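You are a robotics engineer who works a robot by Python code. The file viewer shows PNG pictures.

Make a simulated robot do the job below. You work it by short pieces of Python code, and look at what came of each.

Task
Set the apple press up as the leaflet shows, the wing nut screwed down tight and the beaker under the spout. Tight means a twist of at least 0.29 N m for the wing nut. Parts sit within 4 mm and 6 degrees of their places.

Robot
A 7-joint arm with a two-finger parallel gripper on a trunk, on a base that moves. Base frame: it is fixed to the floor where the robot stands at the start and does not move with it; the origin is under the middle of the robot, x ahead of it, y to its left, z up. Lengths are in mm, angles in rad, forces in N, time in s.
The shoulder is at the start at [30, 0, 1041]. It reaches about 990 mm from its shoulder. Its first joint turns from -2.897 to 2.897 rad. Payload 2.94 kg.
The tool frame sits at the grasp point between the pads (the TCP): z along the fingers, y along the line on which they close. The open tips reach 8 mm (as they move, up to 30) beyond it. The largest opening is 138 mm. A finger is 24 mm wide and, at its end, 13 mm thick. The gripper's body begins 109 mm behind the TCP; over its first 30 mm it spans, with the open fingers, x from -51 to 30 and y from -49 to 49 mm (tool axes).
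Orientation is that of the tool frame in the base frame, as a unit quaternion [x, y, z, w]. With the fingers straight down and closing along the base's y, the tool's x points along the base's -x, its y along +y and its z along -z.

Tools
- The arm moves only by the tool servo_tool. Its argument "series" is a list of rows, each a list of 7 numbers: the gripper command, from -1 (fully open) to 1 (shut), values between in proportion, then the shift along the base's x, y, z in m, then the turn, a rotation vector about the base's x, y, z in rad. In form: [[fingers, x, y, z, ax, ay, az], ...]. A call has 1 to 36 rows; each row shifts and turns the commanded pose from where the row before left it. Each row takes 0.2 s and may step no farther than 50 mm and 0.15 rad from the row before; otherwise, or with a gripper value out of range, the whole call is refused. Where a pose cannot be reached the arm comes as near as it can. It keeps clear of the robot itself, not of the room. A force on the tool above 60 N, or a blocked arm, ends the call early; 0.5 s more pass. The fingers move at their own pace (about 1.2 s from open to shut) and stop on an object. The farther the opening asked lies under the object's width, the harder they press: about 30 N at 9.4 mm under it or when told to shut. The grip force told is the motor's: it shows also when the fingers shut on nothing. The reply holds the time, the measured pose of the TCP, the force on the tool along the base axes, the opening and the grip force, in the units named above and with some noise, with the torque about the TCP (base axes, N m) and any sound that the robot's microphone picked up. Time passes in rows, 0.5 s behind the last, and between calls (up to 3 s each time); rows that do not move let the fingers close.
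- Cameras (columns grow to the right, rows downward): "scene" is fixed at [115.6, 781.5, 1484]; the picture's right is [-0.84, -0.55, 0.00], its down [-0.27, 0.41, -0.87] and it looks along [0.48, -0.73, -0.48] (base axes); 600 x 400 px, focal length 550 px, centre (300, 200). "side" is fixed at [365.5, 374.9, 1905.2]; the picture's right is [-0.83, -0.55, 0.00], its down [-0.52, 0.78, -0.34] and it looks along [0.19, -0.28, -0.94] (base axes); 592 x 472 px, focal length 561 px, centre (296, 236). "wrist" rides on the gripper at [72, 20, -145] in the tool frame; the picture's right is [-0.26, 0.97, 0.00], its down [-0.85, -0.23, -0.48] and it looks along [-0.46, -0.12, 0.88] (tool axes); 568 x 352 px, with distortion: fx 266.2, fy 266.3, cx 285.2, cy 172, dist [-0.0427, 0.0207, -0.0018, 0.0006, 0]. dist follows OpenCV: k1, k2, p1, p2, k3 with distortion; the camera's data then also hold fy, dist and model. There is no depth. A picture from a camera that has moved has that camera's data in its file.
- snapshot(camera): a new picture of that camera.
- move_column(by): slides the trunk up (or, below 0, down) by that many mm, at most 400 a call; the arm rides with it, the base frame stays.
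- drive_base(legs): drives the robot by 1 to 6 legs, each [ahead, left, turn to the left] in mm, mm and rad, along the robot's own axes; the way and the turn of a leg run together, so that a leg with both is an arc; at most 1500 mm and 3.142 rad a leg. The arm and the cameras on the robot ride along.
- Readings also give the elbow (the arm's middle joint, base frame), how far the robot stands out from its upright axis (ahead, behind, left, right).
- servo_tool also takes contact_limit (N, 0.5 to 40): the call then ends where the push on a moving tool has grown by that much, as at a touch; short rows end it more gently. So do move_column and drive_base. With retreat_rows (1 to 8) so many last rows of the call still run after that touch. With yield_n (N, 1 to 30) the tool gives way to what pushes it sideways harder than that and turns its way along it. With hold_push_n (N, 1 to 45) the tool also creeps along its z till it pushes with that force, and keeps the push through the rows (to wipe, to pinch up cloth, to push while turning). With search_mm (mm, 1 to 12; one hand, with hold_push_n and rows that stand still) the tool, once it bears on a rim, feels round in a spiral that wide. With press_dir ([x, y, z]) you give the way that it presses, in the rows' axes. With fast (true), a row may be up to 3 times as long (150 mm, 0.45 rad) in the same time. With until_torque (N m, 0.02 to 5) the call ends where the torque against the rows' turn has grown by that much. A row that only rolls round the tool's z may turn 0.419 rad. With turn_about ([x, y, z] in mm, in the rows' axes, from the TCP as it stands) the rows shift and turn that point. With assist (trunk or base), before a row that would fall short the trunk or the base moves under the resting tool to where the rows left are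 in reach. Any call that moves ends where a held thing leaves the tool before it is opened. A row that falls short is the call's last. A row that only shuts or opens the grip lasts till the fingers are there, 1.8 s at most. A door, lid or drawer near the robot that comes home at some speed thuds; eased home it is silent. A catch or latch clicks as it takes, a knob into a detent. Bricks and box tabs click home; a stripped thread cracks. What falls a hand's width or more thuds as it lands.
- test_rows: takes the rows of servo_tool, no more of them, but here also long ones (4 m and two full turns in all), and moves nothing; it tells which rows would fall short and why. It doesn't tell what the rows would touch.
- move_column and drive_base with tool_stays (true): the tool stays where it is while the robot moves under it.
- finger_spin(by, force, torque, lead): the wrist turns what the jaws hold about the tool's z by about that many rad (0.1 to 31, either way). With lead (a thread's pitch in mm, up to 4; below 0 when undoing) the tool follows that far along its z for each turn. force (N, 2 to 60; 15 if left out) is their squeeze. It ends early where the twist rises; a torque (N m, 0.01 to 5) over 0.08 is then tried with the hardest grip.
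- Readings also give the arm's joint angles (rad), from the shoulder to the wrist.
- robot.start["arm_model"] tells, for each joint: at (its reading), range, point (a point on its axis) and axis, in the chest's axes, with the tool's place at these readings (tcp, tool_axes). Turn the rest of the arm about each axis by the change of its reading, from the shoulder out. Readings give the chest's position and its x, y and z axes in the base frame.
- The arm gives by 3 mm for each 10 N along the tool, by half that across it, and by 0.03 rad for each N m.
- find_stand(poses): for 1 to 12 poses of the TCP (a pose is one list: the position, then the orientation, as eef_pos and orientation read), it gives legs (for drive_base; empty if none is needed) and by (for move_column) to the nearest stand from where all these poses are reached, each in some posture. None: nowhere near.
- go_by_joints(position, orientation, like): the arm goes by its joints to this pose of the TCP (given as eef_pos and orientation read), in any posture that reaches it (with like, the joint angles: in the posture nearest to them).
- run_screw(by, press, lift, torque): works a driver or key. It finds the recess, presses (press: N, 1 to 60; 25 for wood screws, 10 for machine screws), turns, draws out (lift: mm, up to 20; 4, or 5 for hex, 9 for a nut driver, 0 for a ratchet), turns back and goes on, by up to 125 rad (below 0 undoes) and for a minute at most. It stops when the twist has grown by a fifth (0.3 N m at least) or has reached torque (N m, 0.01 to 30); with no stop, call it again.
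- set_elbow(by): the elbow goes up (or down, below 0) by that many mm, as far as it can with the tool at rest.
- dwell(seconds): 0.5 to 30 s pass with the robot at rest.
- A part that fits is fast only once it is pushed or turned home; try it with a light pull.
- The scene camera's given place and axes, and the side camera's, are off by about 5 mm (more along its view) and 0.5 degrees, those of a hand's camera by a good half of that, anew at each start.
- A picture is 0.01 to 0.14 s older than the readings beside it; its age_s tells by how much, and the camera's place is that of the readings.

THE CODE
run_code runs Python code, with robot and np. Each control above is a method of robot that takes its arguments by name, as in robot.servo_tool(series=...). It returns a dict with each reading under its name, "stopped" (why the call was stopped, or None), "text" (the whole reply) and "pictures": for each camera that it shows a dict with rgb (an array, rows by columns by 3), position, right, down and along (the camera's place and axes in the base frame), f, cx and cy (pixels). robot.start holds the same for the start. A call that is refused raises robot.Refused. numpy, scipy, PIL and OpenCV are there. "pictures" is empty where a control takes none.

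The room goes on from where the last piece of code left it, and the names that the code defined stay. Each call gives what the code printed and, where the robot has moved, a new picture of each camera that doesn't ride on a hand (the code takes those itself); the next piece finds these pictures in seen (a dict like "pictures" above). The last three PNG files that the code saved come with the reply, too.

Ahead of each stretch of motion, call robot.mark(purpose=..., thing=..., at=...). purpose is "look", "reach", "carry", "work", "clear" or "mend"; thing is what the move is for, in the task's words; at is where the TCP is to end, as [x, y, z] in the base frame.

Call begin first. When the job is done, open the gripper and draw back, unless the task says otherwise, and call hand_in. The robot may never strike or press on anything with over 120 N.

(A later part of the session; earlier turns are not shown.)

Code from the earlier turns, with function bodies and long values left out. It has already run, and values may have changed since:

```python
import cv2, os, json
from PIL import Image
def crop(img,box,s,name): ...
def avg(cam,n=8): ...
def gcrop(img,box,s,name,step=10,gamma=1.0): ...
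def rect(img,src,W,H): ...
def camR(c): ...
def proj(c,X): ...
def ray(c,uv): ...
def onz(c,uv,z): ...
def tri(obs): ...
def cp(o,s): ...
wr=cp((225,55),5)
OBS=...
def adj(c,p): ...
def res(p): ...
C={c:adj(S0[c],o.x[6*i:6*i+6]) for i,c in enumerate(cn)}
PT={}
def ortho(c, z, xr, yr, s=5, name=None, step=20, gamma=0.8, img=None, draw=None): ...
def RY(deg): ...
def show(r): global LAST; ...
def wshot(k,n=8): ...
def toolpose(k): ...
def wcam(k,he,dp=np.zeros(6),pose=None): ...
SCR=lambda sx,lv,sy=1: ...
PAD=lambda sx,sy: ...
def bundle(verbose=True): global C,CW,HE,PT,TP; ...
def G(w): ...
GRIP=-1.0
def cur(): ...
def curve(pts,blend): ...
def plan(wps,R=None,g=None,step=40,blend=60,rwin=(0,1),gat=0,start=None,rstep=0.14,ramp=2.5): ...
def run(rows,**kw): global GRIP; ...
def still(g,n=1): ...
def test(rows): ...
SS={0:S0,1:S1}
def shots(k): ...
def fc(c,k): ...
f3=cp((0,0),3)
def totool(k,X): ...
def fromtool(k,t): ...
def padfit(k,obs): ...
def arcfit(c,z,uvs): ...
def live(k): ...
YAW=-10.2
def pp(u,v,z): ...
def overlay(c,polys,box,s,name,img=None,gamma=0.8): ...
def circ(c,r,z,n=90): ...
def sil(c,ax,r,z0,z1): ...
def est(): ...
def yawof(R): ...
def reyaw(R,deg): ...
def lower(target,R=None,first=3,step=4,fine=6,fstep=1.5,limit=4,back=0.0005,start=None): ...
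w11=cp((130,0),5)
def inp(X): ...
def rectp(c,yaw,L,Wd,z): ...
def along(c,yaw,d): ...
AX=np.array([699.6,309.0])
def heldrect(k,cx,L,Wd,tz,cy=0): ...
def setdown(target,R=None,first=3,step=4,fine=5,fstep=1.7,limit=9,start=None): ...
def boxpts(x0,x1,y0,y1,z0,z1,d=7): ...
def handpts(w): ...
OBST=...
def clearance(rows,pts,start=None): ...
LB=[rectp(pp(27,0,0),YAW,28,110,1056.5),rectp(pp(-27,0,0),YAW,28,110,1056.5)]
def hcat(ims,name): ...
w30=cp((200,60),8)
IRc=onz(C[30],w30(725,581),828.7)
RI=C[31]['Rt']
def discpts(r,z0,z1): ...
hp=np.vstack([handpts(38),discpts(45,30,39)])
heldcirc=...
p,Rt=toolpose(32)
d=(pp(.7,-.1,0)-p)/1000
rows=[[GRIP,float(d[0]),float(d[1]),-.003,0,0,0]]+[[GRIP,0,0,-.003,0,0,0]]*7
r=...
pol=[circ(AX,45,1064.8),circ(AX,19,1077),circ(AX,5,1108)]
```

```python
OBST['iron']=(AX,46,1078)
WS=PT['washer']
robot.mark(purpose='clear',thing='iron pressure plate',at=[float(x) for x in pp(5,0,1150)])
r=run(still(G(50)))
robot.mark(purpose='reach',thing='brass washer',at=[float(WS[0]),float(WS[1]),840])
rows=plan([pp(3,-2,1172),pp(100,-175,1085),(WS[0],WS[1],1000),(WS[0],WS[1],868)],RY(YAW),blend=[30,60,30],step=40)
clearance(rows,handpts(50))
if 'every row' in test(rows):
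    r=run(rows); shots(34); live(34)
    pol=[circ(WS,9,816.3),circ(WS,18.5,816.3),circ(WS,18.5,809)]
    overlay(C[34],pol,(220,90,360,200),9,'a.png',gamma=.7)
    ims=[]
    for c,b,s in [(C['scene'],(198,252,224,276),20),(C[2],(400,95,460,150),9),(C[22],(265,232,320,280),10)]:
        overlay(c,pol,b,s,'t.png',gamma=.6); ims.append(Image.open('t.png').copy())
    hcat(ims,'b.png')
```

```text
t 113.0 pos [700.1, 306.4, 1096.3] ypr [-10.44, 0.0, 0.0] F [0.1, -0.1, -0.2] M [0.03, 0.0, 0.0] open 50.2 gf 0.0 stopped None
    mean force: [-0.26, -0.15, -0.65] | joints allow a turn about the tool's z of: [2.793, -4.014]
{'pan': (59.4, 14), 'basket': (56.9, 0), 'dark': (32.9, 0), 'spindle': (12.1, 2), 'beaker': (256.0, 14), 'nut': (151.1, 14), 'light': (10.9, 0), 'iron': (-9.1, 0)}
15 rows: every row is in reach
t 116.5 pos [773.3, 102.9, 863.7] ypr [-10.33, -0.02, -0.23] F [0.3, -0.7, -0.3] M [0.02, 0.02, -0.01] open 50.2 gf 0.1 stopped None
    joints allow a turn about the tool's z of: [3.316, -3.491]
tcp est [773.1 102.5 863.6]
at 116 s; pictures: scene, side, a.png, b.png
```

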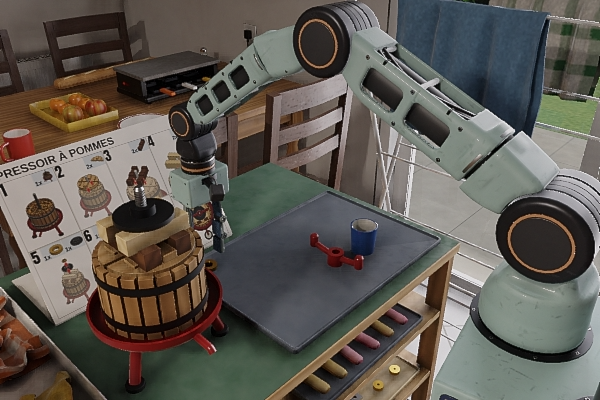

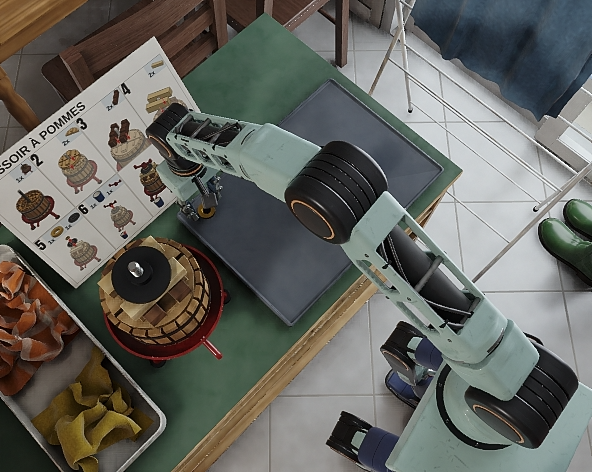

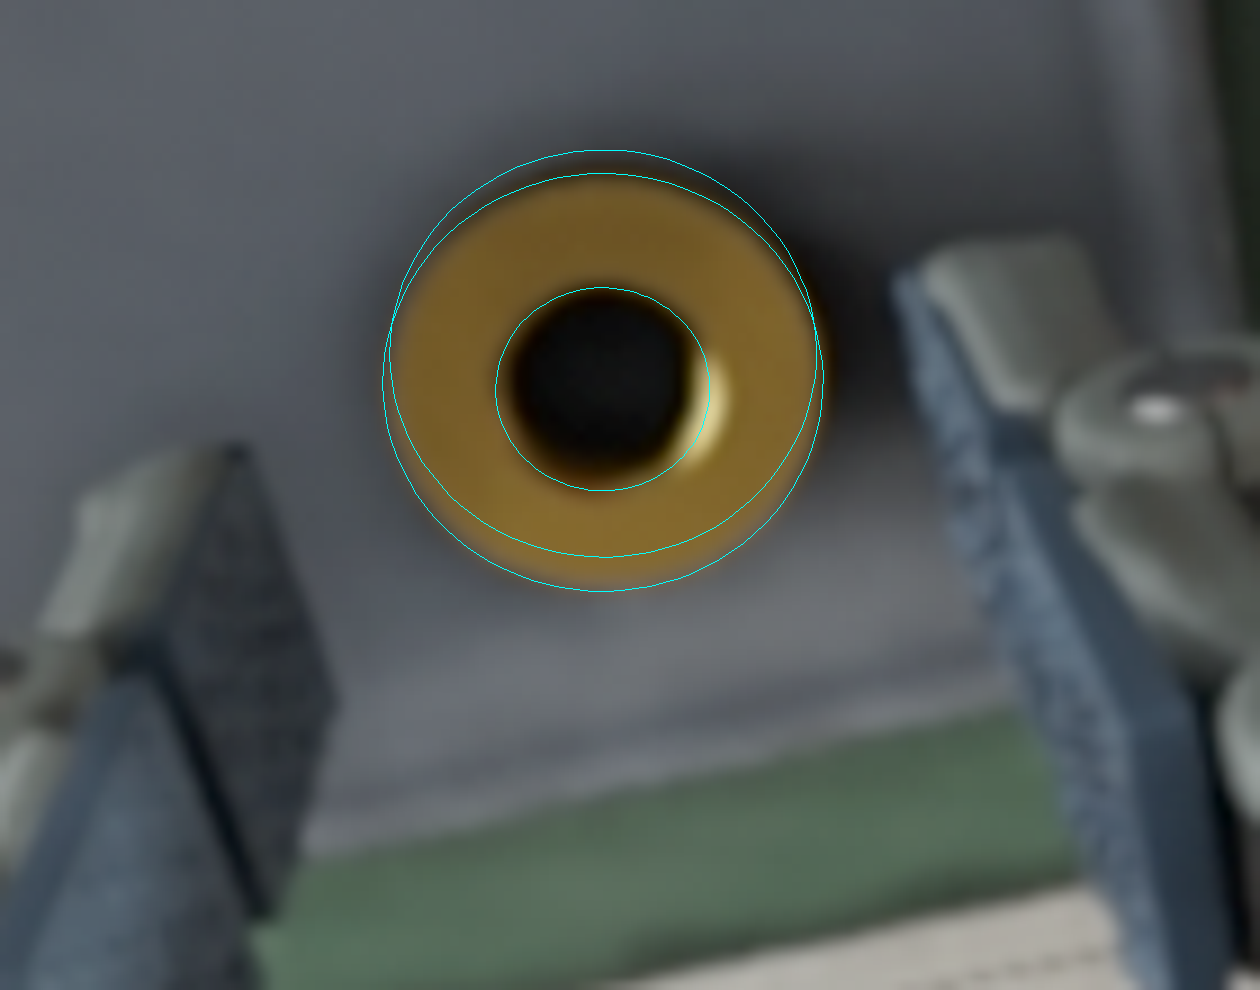

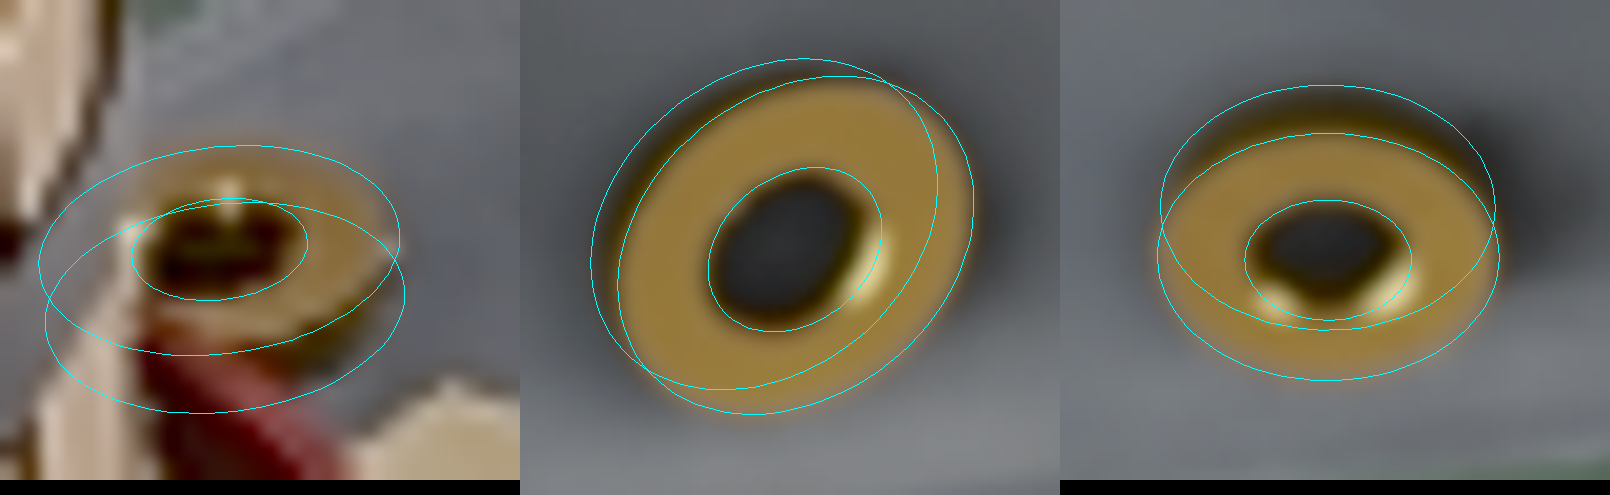

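```python
r=lower((WS[0]-.4,WS[1]+.3,836),RY(YAW),first=4,step=4.5,fine=7,fstep=1.2,limit=2.5,back=.0007,start=toolpose(34))
assert 836<r['eef_pos'][2]<842
r=run(still(G(40))+still(G(30)))
shots(35); live(35)
pol=[circ(C[35]['tcp'],9,815.5),circ(C[35]['tcp'],18,815.5)]
overlay(C[35],pol,(220,90,360,200),9,'a.png',gamma=.7)
```

```text
t 119.3 pos [770.0, 104.9, 837.3] ypr [-9.98, 0.0, 0.0] F [-0.2, 0.1, 0.8] M [0.04, -0.05, 0.0] open 50.4 gf 0.1 stopped stopped in row 12: the force on the tool changed by as much as was asked; the commanded pose now lies on the row's line, as far along as the tool got
    joints allow a turn about the tool's z of: [3.316, -3.491] | stopped in row 12: the force on the tool changed by as much as was asked; the commanded pose now lies on the row's line, as far along as the tool got
t 120.3 pos [769.9, 104.9, 837.6] ypr [-9.98, 0.0, 0.0] F [0.3, -0.8, 0.1] M [0.02, 0.02, 0.02] open 35.8 gf 14.7 stopped None
    mean force: [0.21, 0.09, 0.68] | joints allow a turn about the tool's z of: [3.316, -3.491]
tcp est [769.4 105.  837.7]
at 120 s; pictures: scene, side, a.png
```

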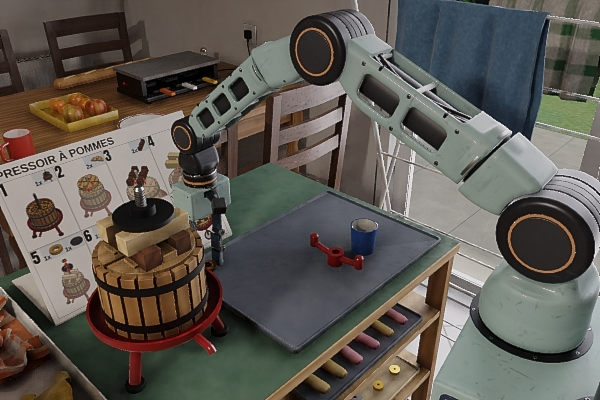

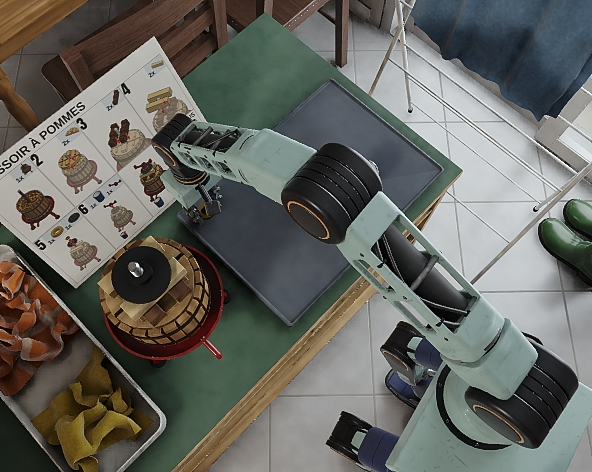

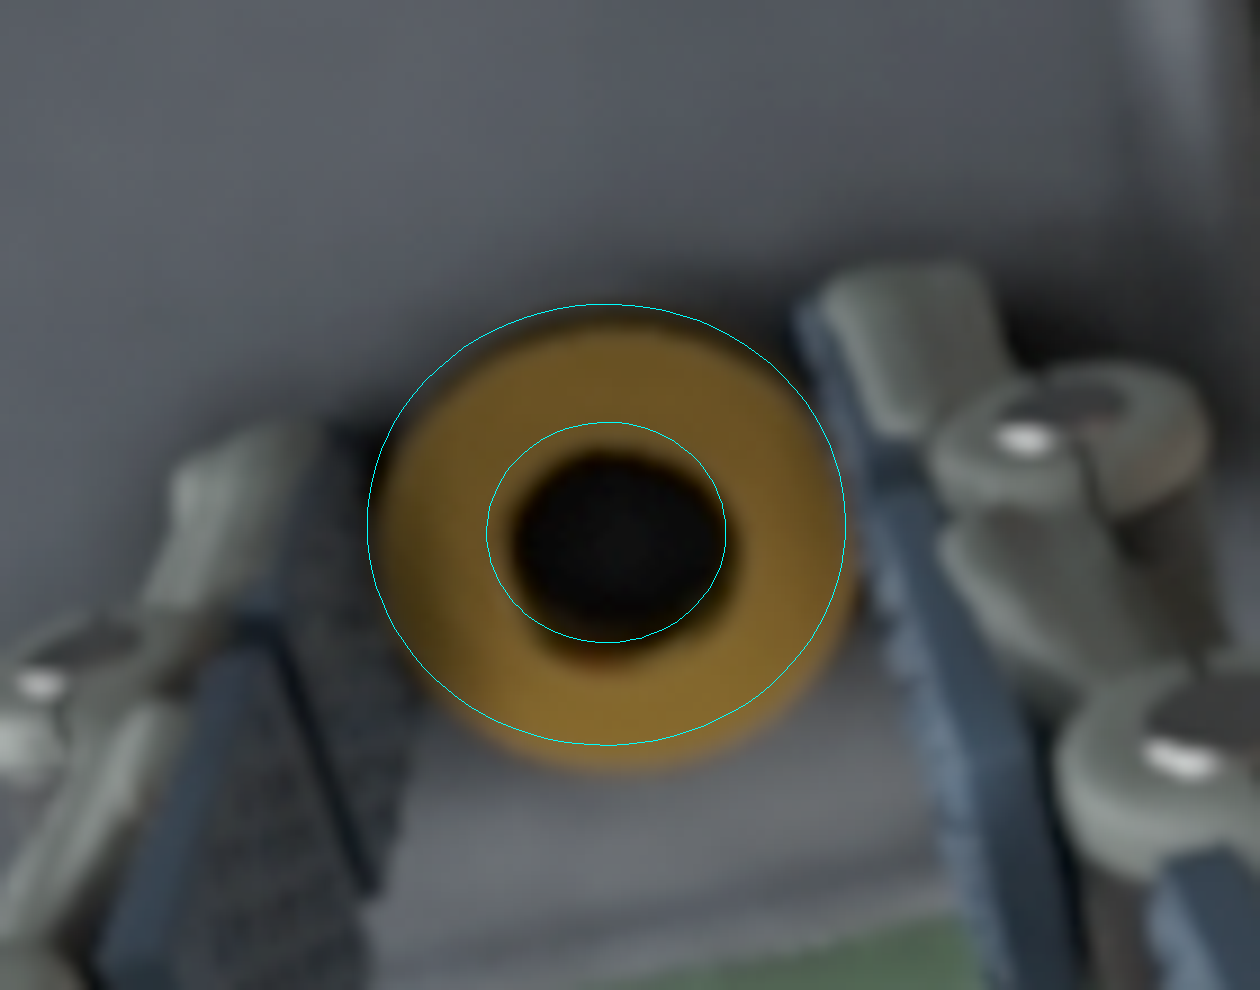

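```python
tW=totool(35,onz(C[35],cp((220,90),9)(621,559),816)); print(tW)
RW=C[35]['Rt']
rows=plan([(769,105,1020),pp(50,-100,1178),pp(tW[0],-tW[1],1178),pp(tW[0],-tW[1],1151)],RW,blend=[70,50,22],step=40)
hp=handpts(36)
if clearance(rows,hp)>10 and 'every row' in test(rows):
    robot.mark(purpose='carry',thing='brass washer',at=[float(x) for x in pp(tW[0],0,1107)])
    r=run(rows); shots(36); live(36); print(inp(C[36]['tcp']),inp(fromtool(36,tW)))
    pol=[heldcirc(36,9,tW[2],tW),heldcirc(36,18,tW[2],tW),circ(AX,5,1108),circ(AX,8,1103)]
    overlay(C[36],pol+LB,(190,40,390,220),7,'a.png',gamma=.7)
    overlay(fc('scene',36),pol,(105,135,185,230),10,'b.png')
```

```text
[-2.   0.6 21.7]
{'pan': (54.2, 0), 'basket': (61.9, 1), 'dark': (65.5, 8), 'spindle': (15.2, 14), 'beaker': (258.1, 0), 'nut': (155.0, 1), 'light': (57.7, 8), 'iron': (42.9, 14)}
15 rows: every row is in reach
t 123.7 pos [699.4, 310.2, 1151.9] ypr [-9.98, 0.0, 0.0] F [0.1, -0.2, -0.8] M [0.04, 0.0, 0.03] open 35.8 gf 14.8 stopped None
    joints allow a turn about the tool's z of: [2.793, -3.84]
tcp est [ 698.8  309.8 1152.4]
[  -1.     0.6 1152.4] [   1.     1.3 1130.7]
at 124 s; pictures: scene, side, a.png, b.png
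```

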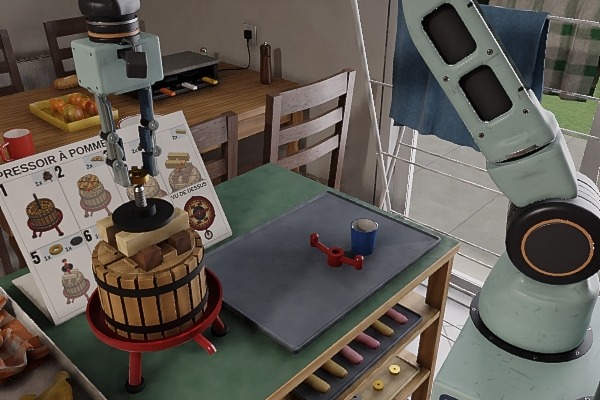

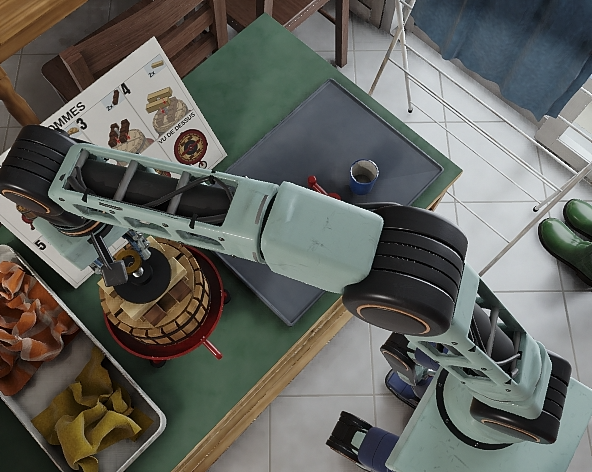

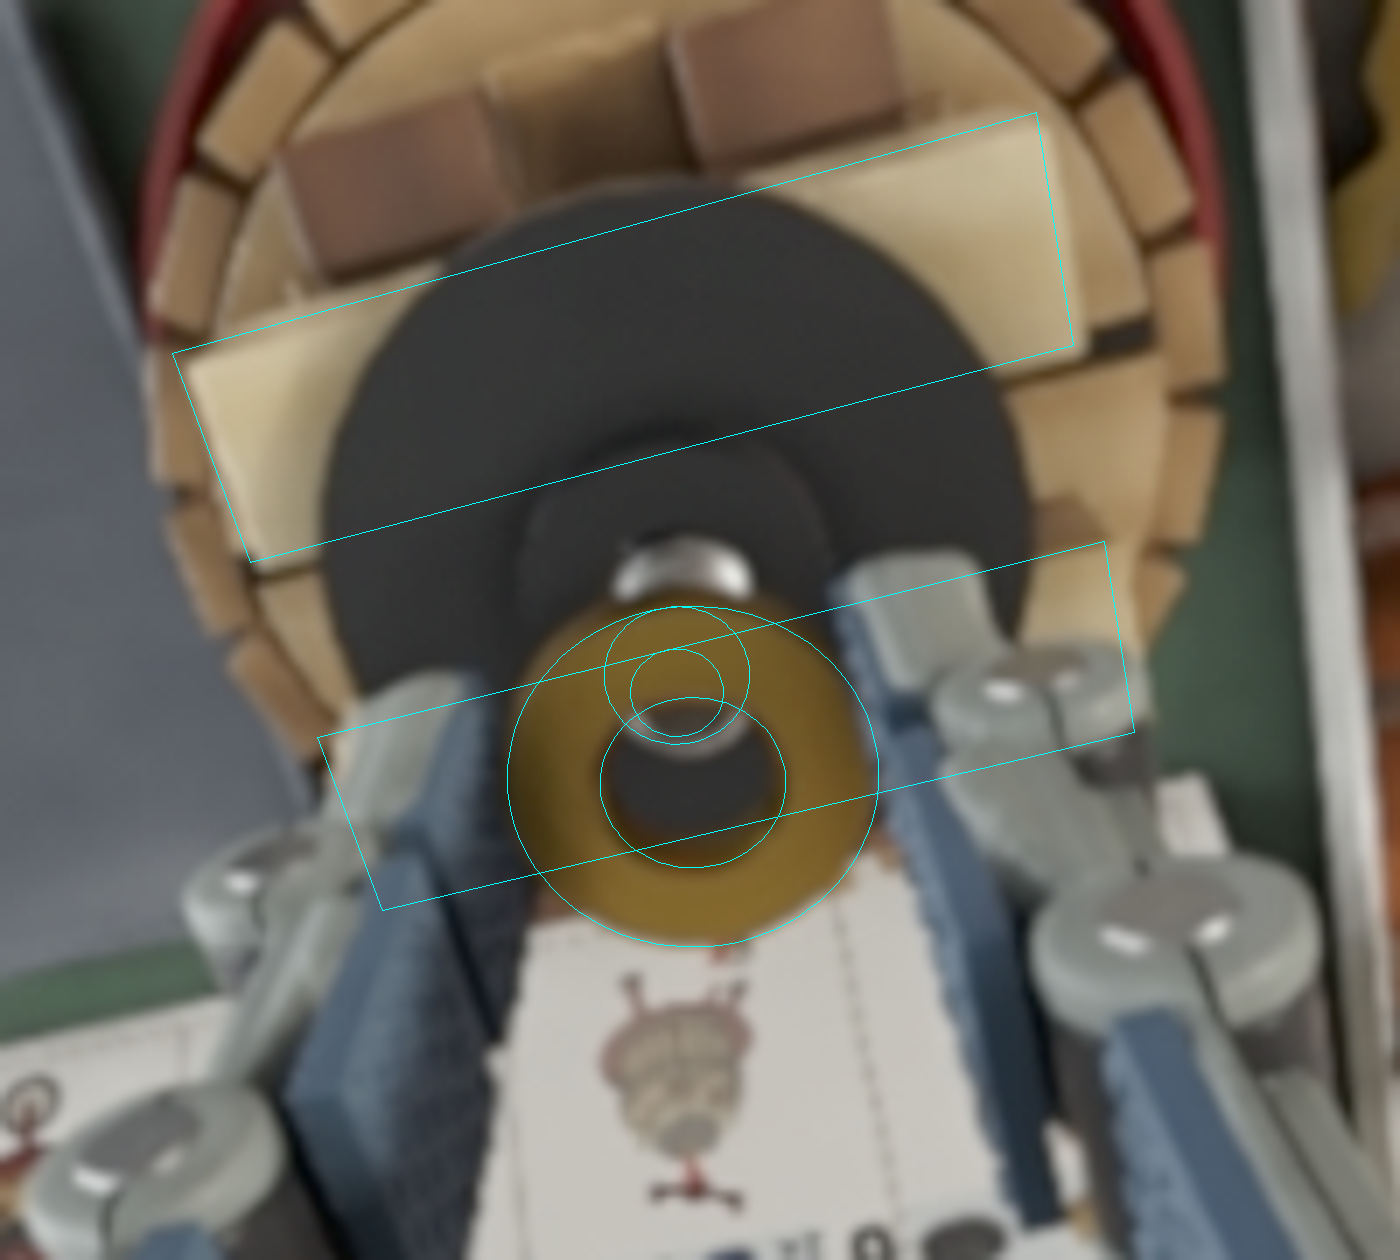

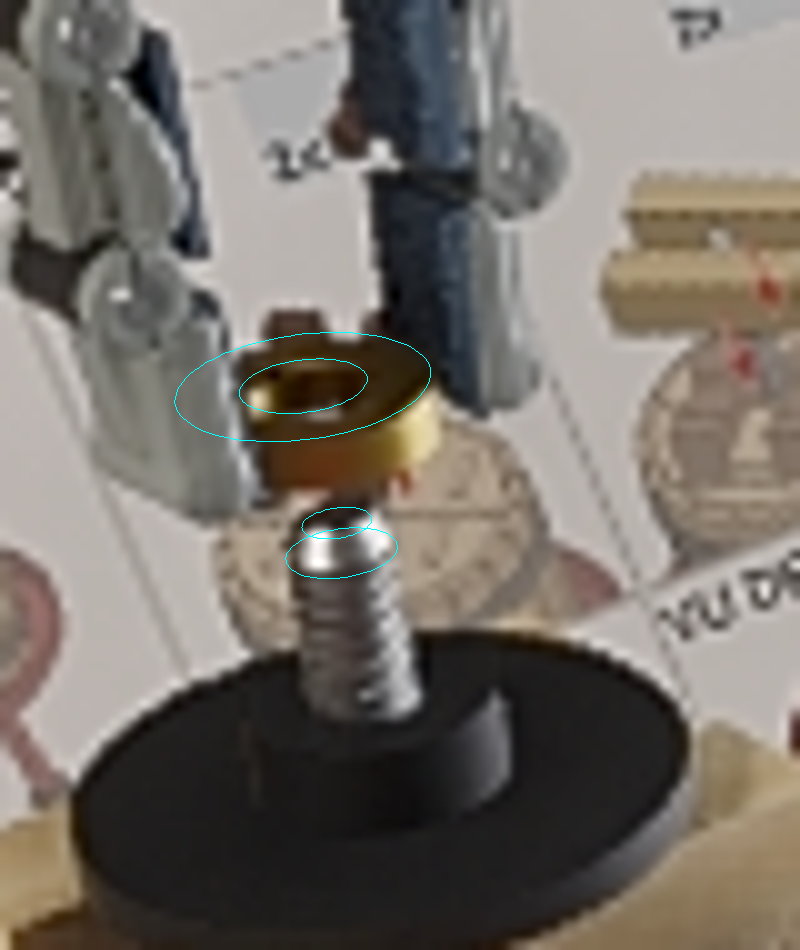

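```python
p,Rt=toolpose(36)
r=setdown((p[0],p[1],1105),None,first=4,step=4.5,limit=7,start=(p,Rt))
shots(37); live(37); print(inp(C[37]['tcp']),inp(fromtool(37,tW)))
pol=[circ(AX,18,1085),circ(AX,5,1108)]
overlay(C[37],pol,(220,90,360,200),7,'a.png',gamma=.7)
overlay(fc('scene',37),pol,(105,155,185,230),10,'b.png')
```

```text
t 126.9 pos [696.8, 309.7, 1109.4] ypr [-9.98, -0.23, 0.02] F [-0.4, -0.4, 1.5] M [-0.01, -0.04, -0.03] open 35.8 gf 13.4 stopped stopped in row 14: the force on the tool changed by as much as was asked; the commanded pose now lies on the row's line, as far along as the tool got
    joints allow a turn about the tool's z of: [2.793, -4.014] | stopped in row 14: the force on the tool changed by as much as was asked; the commanded pose now lies on the row's line, as far along as the tool got
tcp est [ 697.2  309.4 1109.4]
[  -2.4   -0.1 1109.4] [  -0.3    0.6 1087.7]
at 127 s; pictures: scene, side, a.png, b.png
```

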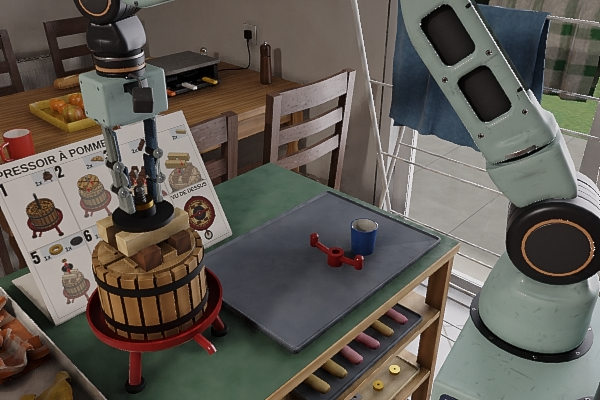

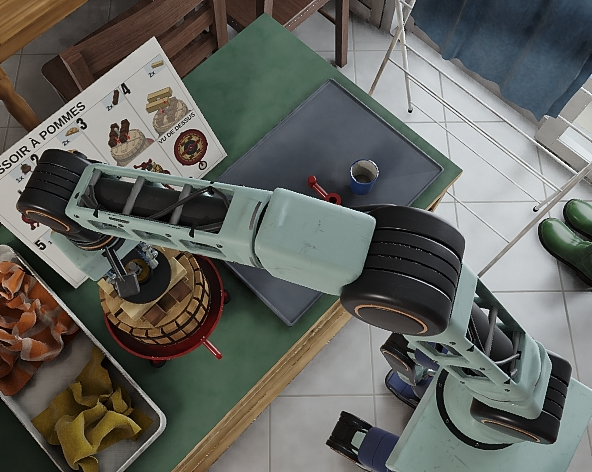

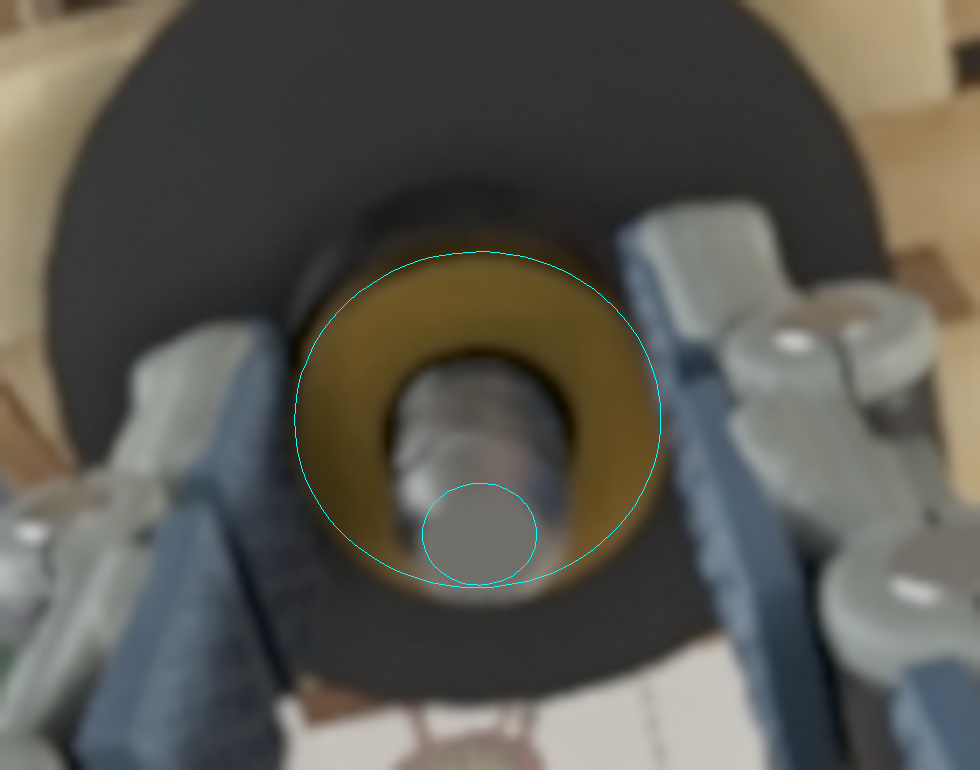

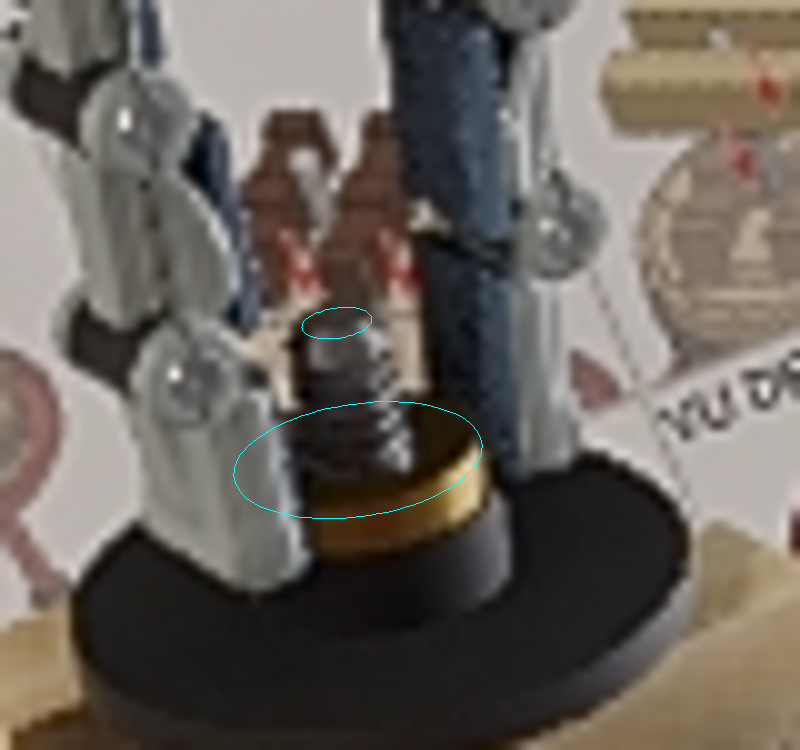

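```python
OBS['leafTR']={'side':(154,36.5),'scene':(181.5,110)}
OBS['leafBL']={'side':(76.5,288),'scene':(55.5,325),11:w11(1207,714),12:w11(1229,792)}
bundle(['spo','beak','leaf','nut','knob'])
BK=PT['beaker']; print(inp(PT['spout']))
pol=[circ(BK,28,871),circ(BK,23,808)]
ims=[]
for c,b,s in [(C['scene'],(343,210,385,262),12),(live(18),(365,140,480,255),5.4),(C[9],(270,220,360,305),7)]:
    overlay(c,pol,b,s,'t.png',gamma=.7); ims.append(Image.open('t.png').copy())
hcat(ims,'a.png')
O=PT['leafBR']; e1=PT['leafBR']-PT['leafBL']; e1/=np.linalg.norm(e1); e2=PT['leafTR']-PT['leafBR']; e2-=e1*(e2@e1); e2/=np.linalg.norm(e2)
def leaf(c,xr,yr,s):
    X,Y=np.meshgrid(np.arange(xr[0],xr[1],1/s),np.arange(yr[1],yr[0],-1/s))
    uv=proj(c,O+X.reshape(-1,1)*e1+Y.reshape(-1,1)*e2).reshape(X.shape+(2,)).astype(np.float32)
    return Image.fromarray(cv2.remap(c['rgb'],uv[...,0],uv[...,1],cv2.INTER_CUBIC))
hcat([leaf(c,(-105,-10),(0,120),6) for c in (C['side'],live(21),live(34))],'b.png')
sp=PT['spout']
overlay(C['scene'],[circ(sp,28,867),circ(sp,23,804),circ(sp,5,876)],(165,315,245,400),11,'c.png')
```

```text
scene [-2.6  6.5  1.4] [-0.03, 0.12, -0.77] [1.3 1.1 1.7]
side [-1.1 -0.1 -0.8] [-0.1, -0.1, 0.01] [1.  1.3 1.5]
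wrist [-2.  -2.   1.4] [0.2, -0.05, -0.15] [0.4 0.3 1.3]
tool [ 21.   47.6 123.2 165.3  11.9  69.3   7.4]
{0: [-0.0, -0.3, -0.2], 1: [0.3, 0.4, -0.2], 2: [-0.4, -0.4, 0.0], 3: [0.1, -0.0, 0.2], 6: [0.3, 0.1, 0.2], 7: [-0.9, 0.8, 0.4], 9: [-0.1, 0.3, 0.1], 11: [-0.1, -0.2, -0.5], 12: [0.0, -0.2, -0.2], 13: [0.3, -1.0, 0.2], 24: [0.4, 0.1, -0.1], 28: [-0.2, 0.3, 0.1]}
nut [558.5 -54.2 835.7] [0.4 0.5 1.5] [ 0.   0.   0.2  0.2  0.2  0.1 -0.1  0.1  0.   0. ]
beaker [ 532.7 -129.7  871.2] [0.6 0.7 1.7] [-0.1  0.2  0.  -0.2 -0.2  0.   0.1 -0. ]
spout [557.1 335.2 876.4] [0.5 0.5 1.6] [ 0.4 -0.2  0.   0.   0.2  0.2 -0.3  0.1]
knob1 [617.8 -64.9 847.5] [0.4 0.5 1.7] [ 0.   0.1  0.1  1.4  0.5  0.3  0.   0.2 -0.2  0.1]
knob2 [499.4 -43.6 848.8] [0.6 0.6 1.8] [ 0.3  0.   0.1  0.4  0.4  0.6 -0.2  0. ]
leafBR [814.5 -29.9 804.4] [0.7 0.6 1.6] [ 0.9 -0.   1.1 -0.4  0.2  0.3  0.3 -0.  -0.2  0.1  0.3  0.1  0.2  0.1  0.3 -0.2]
leafTR [ 961.3  -56.4 1065.8] [1.5 1.3 2. ] [ 0.1 -0.  -0.1 -0. ]
leafBL [890.8 384.  805.5] [1.1 0.6 2. ] [-0.4  0.8  0.1 -0.1  0.   0.3 -0.4 -0.1]
[ 0.2  0.1 -0.1  0.1  0.   0.  -0.2  0.1 -0.1 -0.2  0.1 -0.2  0.   0.1  0.2  0.2 -0.2  0.  -0.2 -0.3  0.1  0.1  0.2 -0.   0.1 -0.3 -0.1 -0.1 -0.1 -0.2 -0.6
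  0.4 -0.  -0.1 -0.1 -0.1  0.1 -0.2 -0.1 -0.   0.3  0.1 -0.1  0.2  0.1 -0.   0.2 -0.1  0.2 -0.   0.1 -0.1 -0.1  0.1  0.1  0.3 -0.   0.1 -0.1 -0.1 -0.3 -0.2
  0.1  0.2  0.   0.5  0.1  0.1  0.1  0.2  0.1 -0.   0.1  0.   0.1  0.  -0.1  0.  -0.  -0.4 -0.1 -0.  -0.  -0.2]
[-144.9    0.5  876.4]
at 127 s; pictures: a.png, b.png, c.png
```

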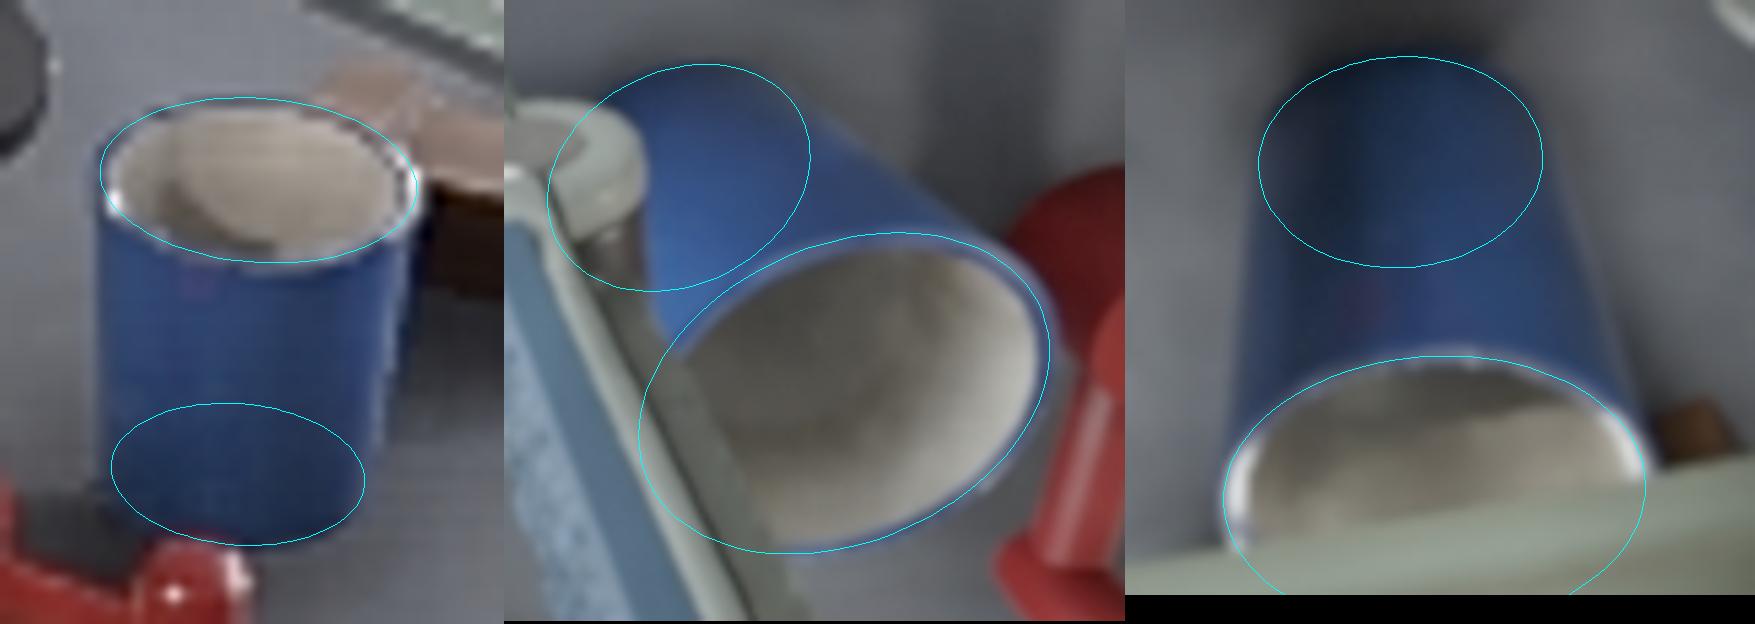

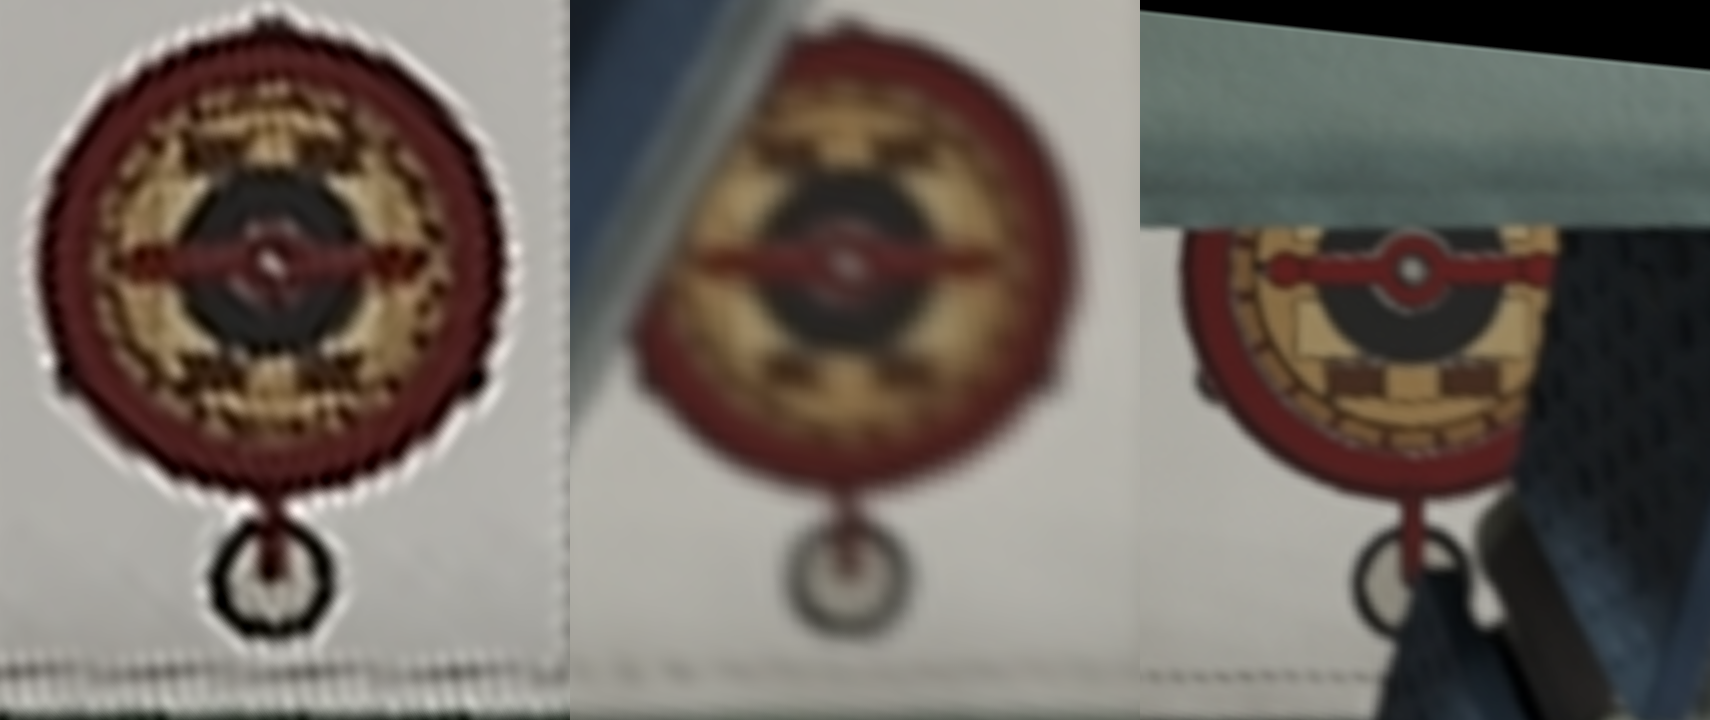

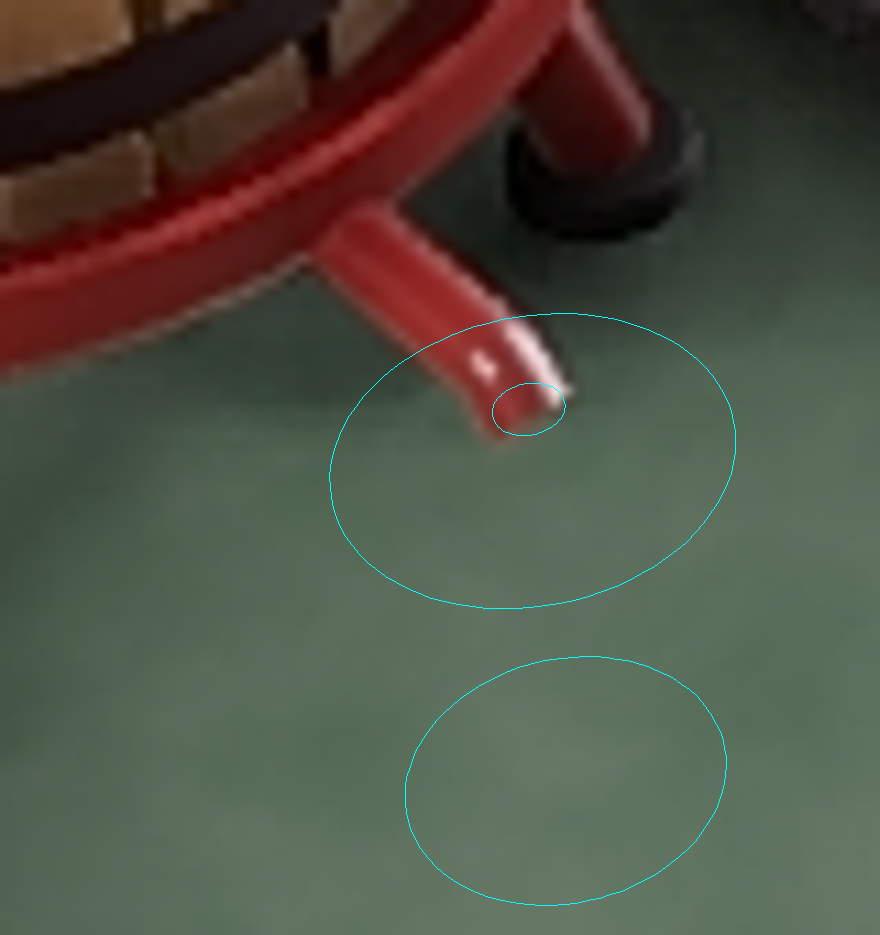

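```python
print(tri([(C['side'],np.array((461.8,170.7))),(C[0],np.array(wr(28,95))),(C[1],np.array(f3(354,87))),(C['scene'],np.array((461,241)))]))
robot.mark(purpose='clear',thing='brass washer',at=[float(x) for x in pp(-5,0,1160)])
r=run(still(G(50)))
robot.mark(purpose='reach',thing='beaker',at=[float(BK[0]),float(BK[1]),882])
rows=plan([pp(-4,0,1180),(BK[0],BK[1],1000),(BK[0],BK[1],918)],RY(YAW),G(76),blend=[32,55],step=42,gat=.25)
clearance(rows,handpts(50))
if 'every row' in test(rows):
    r=run(rows); shots(38); live(38)
    overlay(C[38],[circ(BK,29,871),circ(BK,26,871)],(190,60,400,230),6,'a.png',gamma=.7)
    overlay(fc('scene',38),[circ(AX,18,1086.5)],(105,170,185,230),12,'b.png',gamma=.6)
    ortho(fc('side',38),1086.5,(640,760),(250,370),6,'c.png',draw=[circ(AX,18,0)])
```

```text
(array([ 365.3, -285.1,  800.1]), array([ 1. , -0.3,  0.2,  0.8, -0.4, -0.9, -1.4,  0.7]))
t 127.7 pos [697.2, 309.9, 1109.4] ypr [-9.98, -0.23, 0.02] F [-0.2, 0.4, -0.5] M [0.02, -0.01, -0.01] open 50.1 gf 0.1 stopped None
    mean force: [0.14, -0.3, 0.37] | joints allow a turn about the tool's z of: [2.793, -4.014]
{'pan': (156.7, 7), 'basket': (70.3, 0), 'dark': (46.3, 0), 'spindle': (16.6, 0), 'beaker': (16.0, 16), 'nut': (36.0, 16), 'light': (24.3, 0), 'iron': (4.3, 0)}
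17 rows: every row is in reach
t 131.6 pos [531.8, -130.1, 916.7] ypr [-9.98, 0.0, 0.0] F [-0.1, -0.3, 0.1] M [0.01, 0.0, 0.01] open 76.1 gf 0.0 stopped None
    joints allow a turn about the tool's z of: [4.363, -3.316]
tcp est [ 532.1 -130.4  916.4]
at 132 s; pictures: scene, side, a.png, b.png, c.png
```

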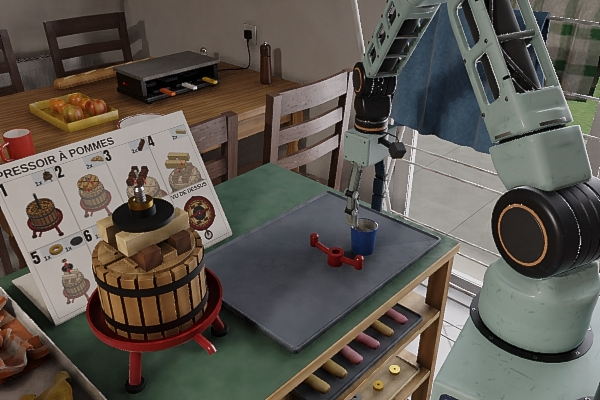

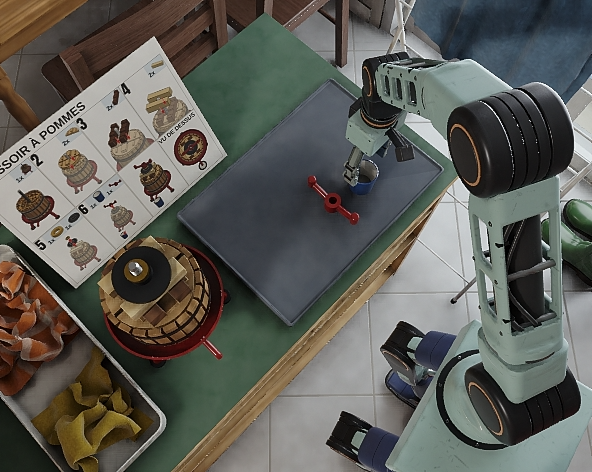

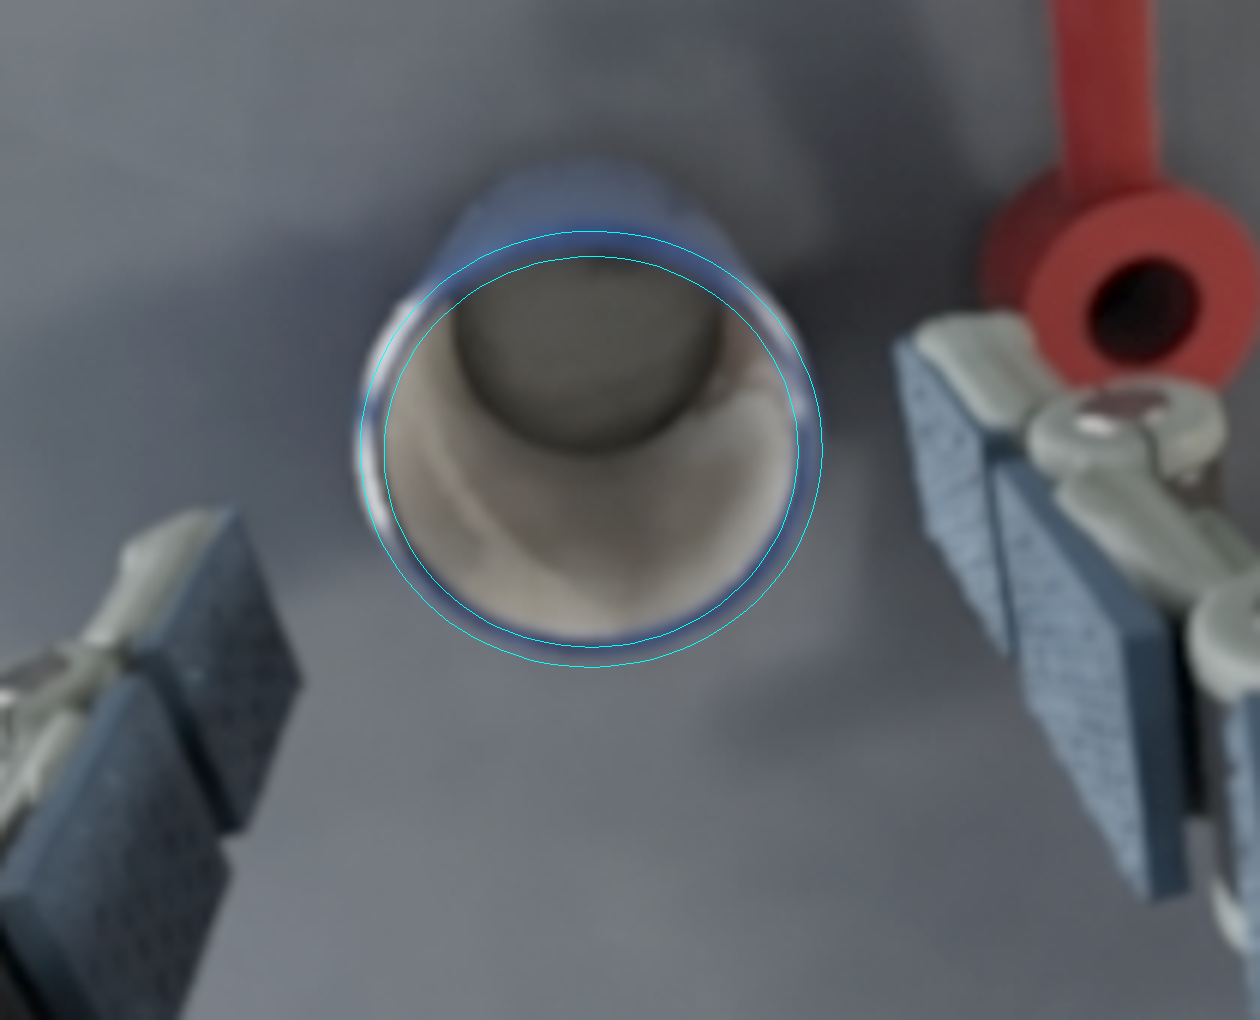

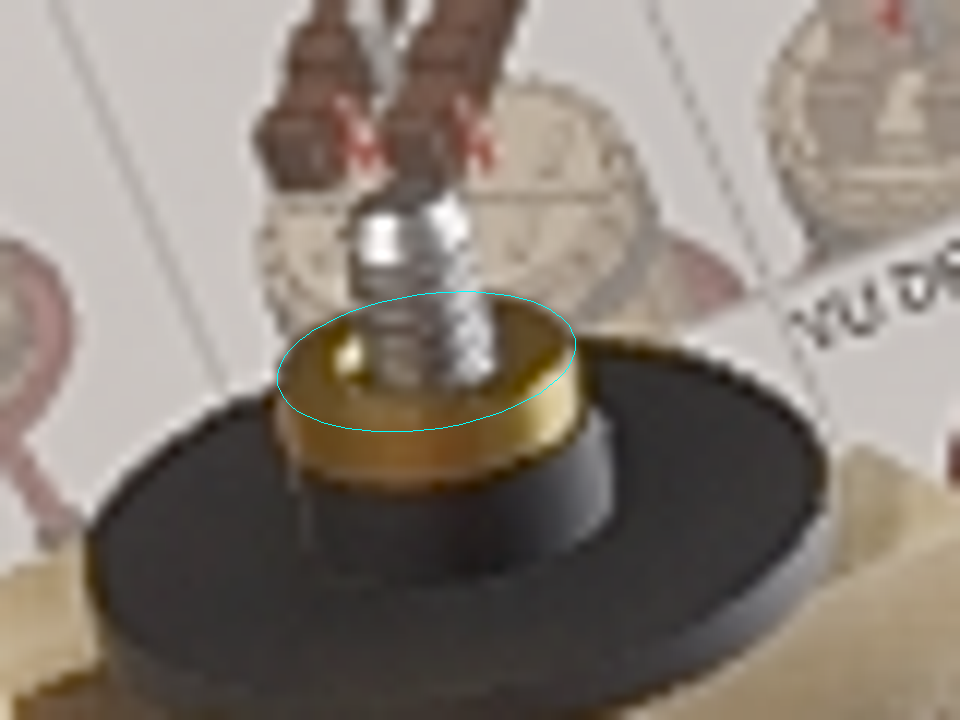

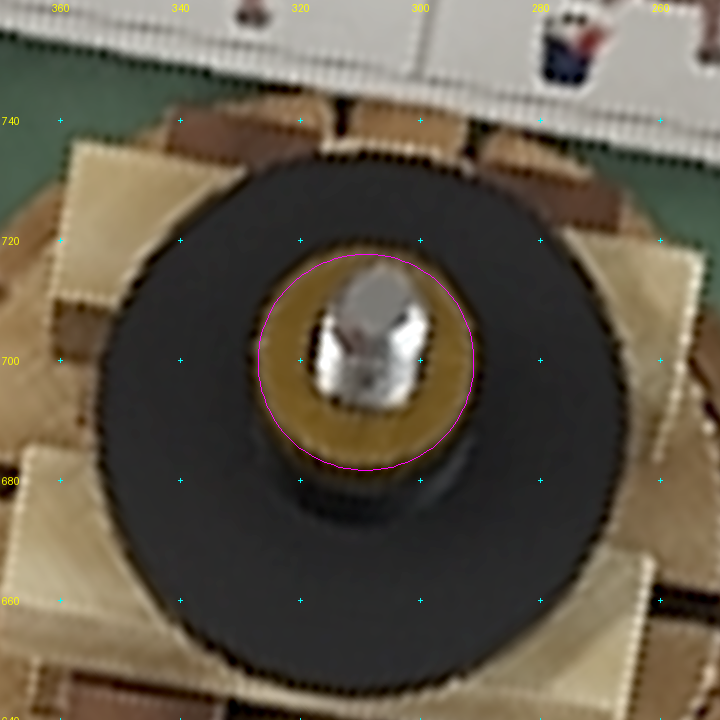

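```python
OBS['nut'][38]=cp((190,60),6)(1145,311)
r=run(plan([(BK[0]-.9,BK[1],882)],RY(YAW),step=15,start=toolpose(38)))
assert abs(r['eef_pos'][2]-882)<2.5 and abs(r['force'][2])<4
r=run(still(G(62))+still(G(52.5)))
shots(39); live(39)
overlay(C[39],[circ(C[39]['tcp'],29,871),circ(C[39]['tcp'],26,871)],(190,60,400,230),6,'a.png',gamma=.7)
gcrop(SS[39]['scene']['rgb'],(330,170,400,270),9,'b.png',gamma=.8)
```

```text
t 132.9 pos [533.9, -128.7, 882.6] ypr [-10.44, -0.01, -0.11] F [0.1, 0.0, -0.2] M [0.01, 0.0, -0.02] open 76.1 gf 0.0 stopped None
    joints allow a turn about the tool's z of: [4.363, -3.316]
t 133.8 pos [533.9, -128.7, 882.6] ypr [-10.44, -0.01, -0.11] F [-0.1, -0.3, 1.3] M [-0.03, -0.02, -0.01] open 56.9 gf 12.6 stopped None
    mean force: [0.09, 0.16, 0.16] | joints allow a turn about the tool's z of: [4.363, -3.316]
tcp est [ 533.9 -129.3  883.3]
at 134 s; pictures: scene, side, a.png, b.png
```

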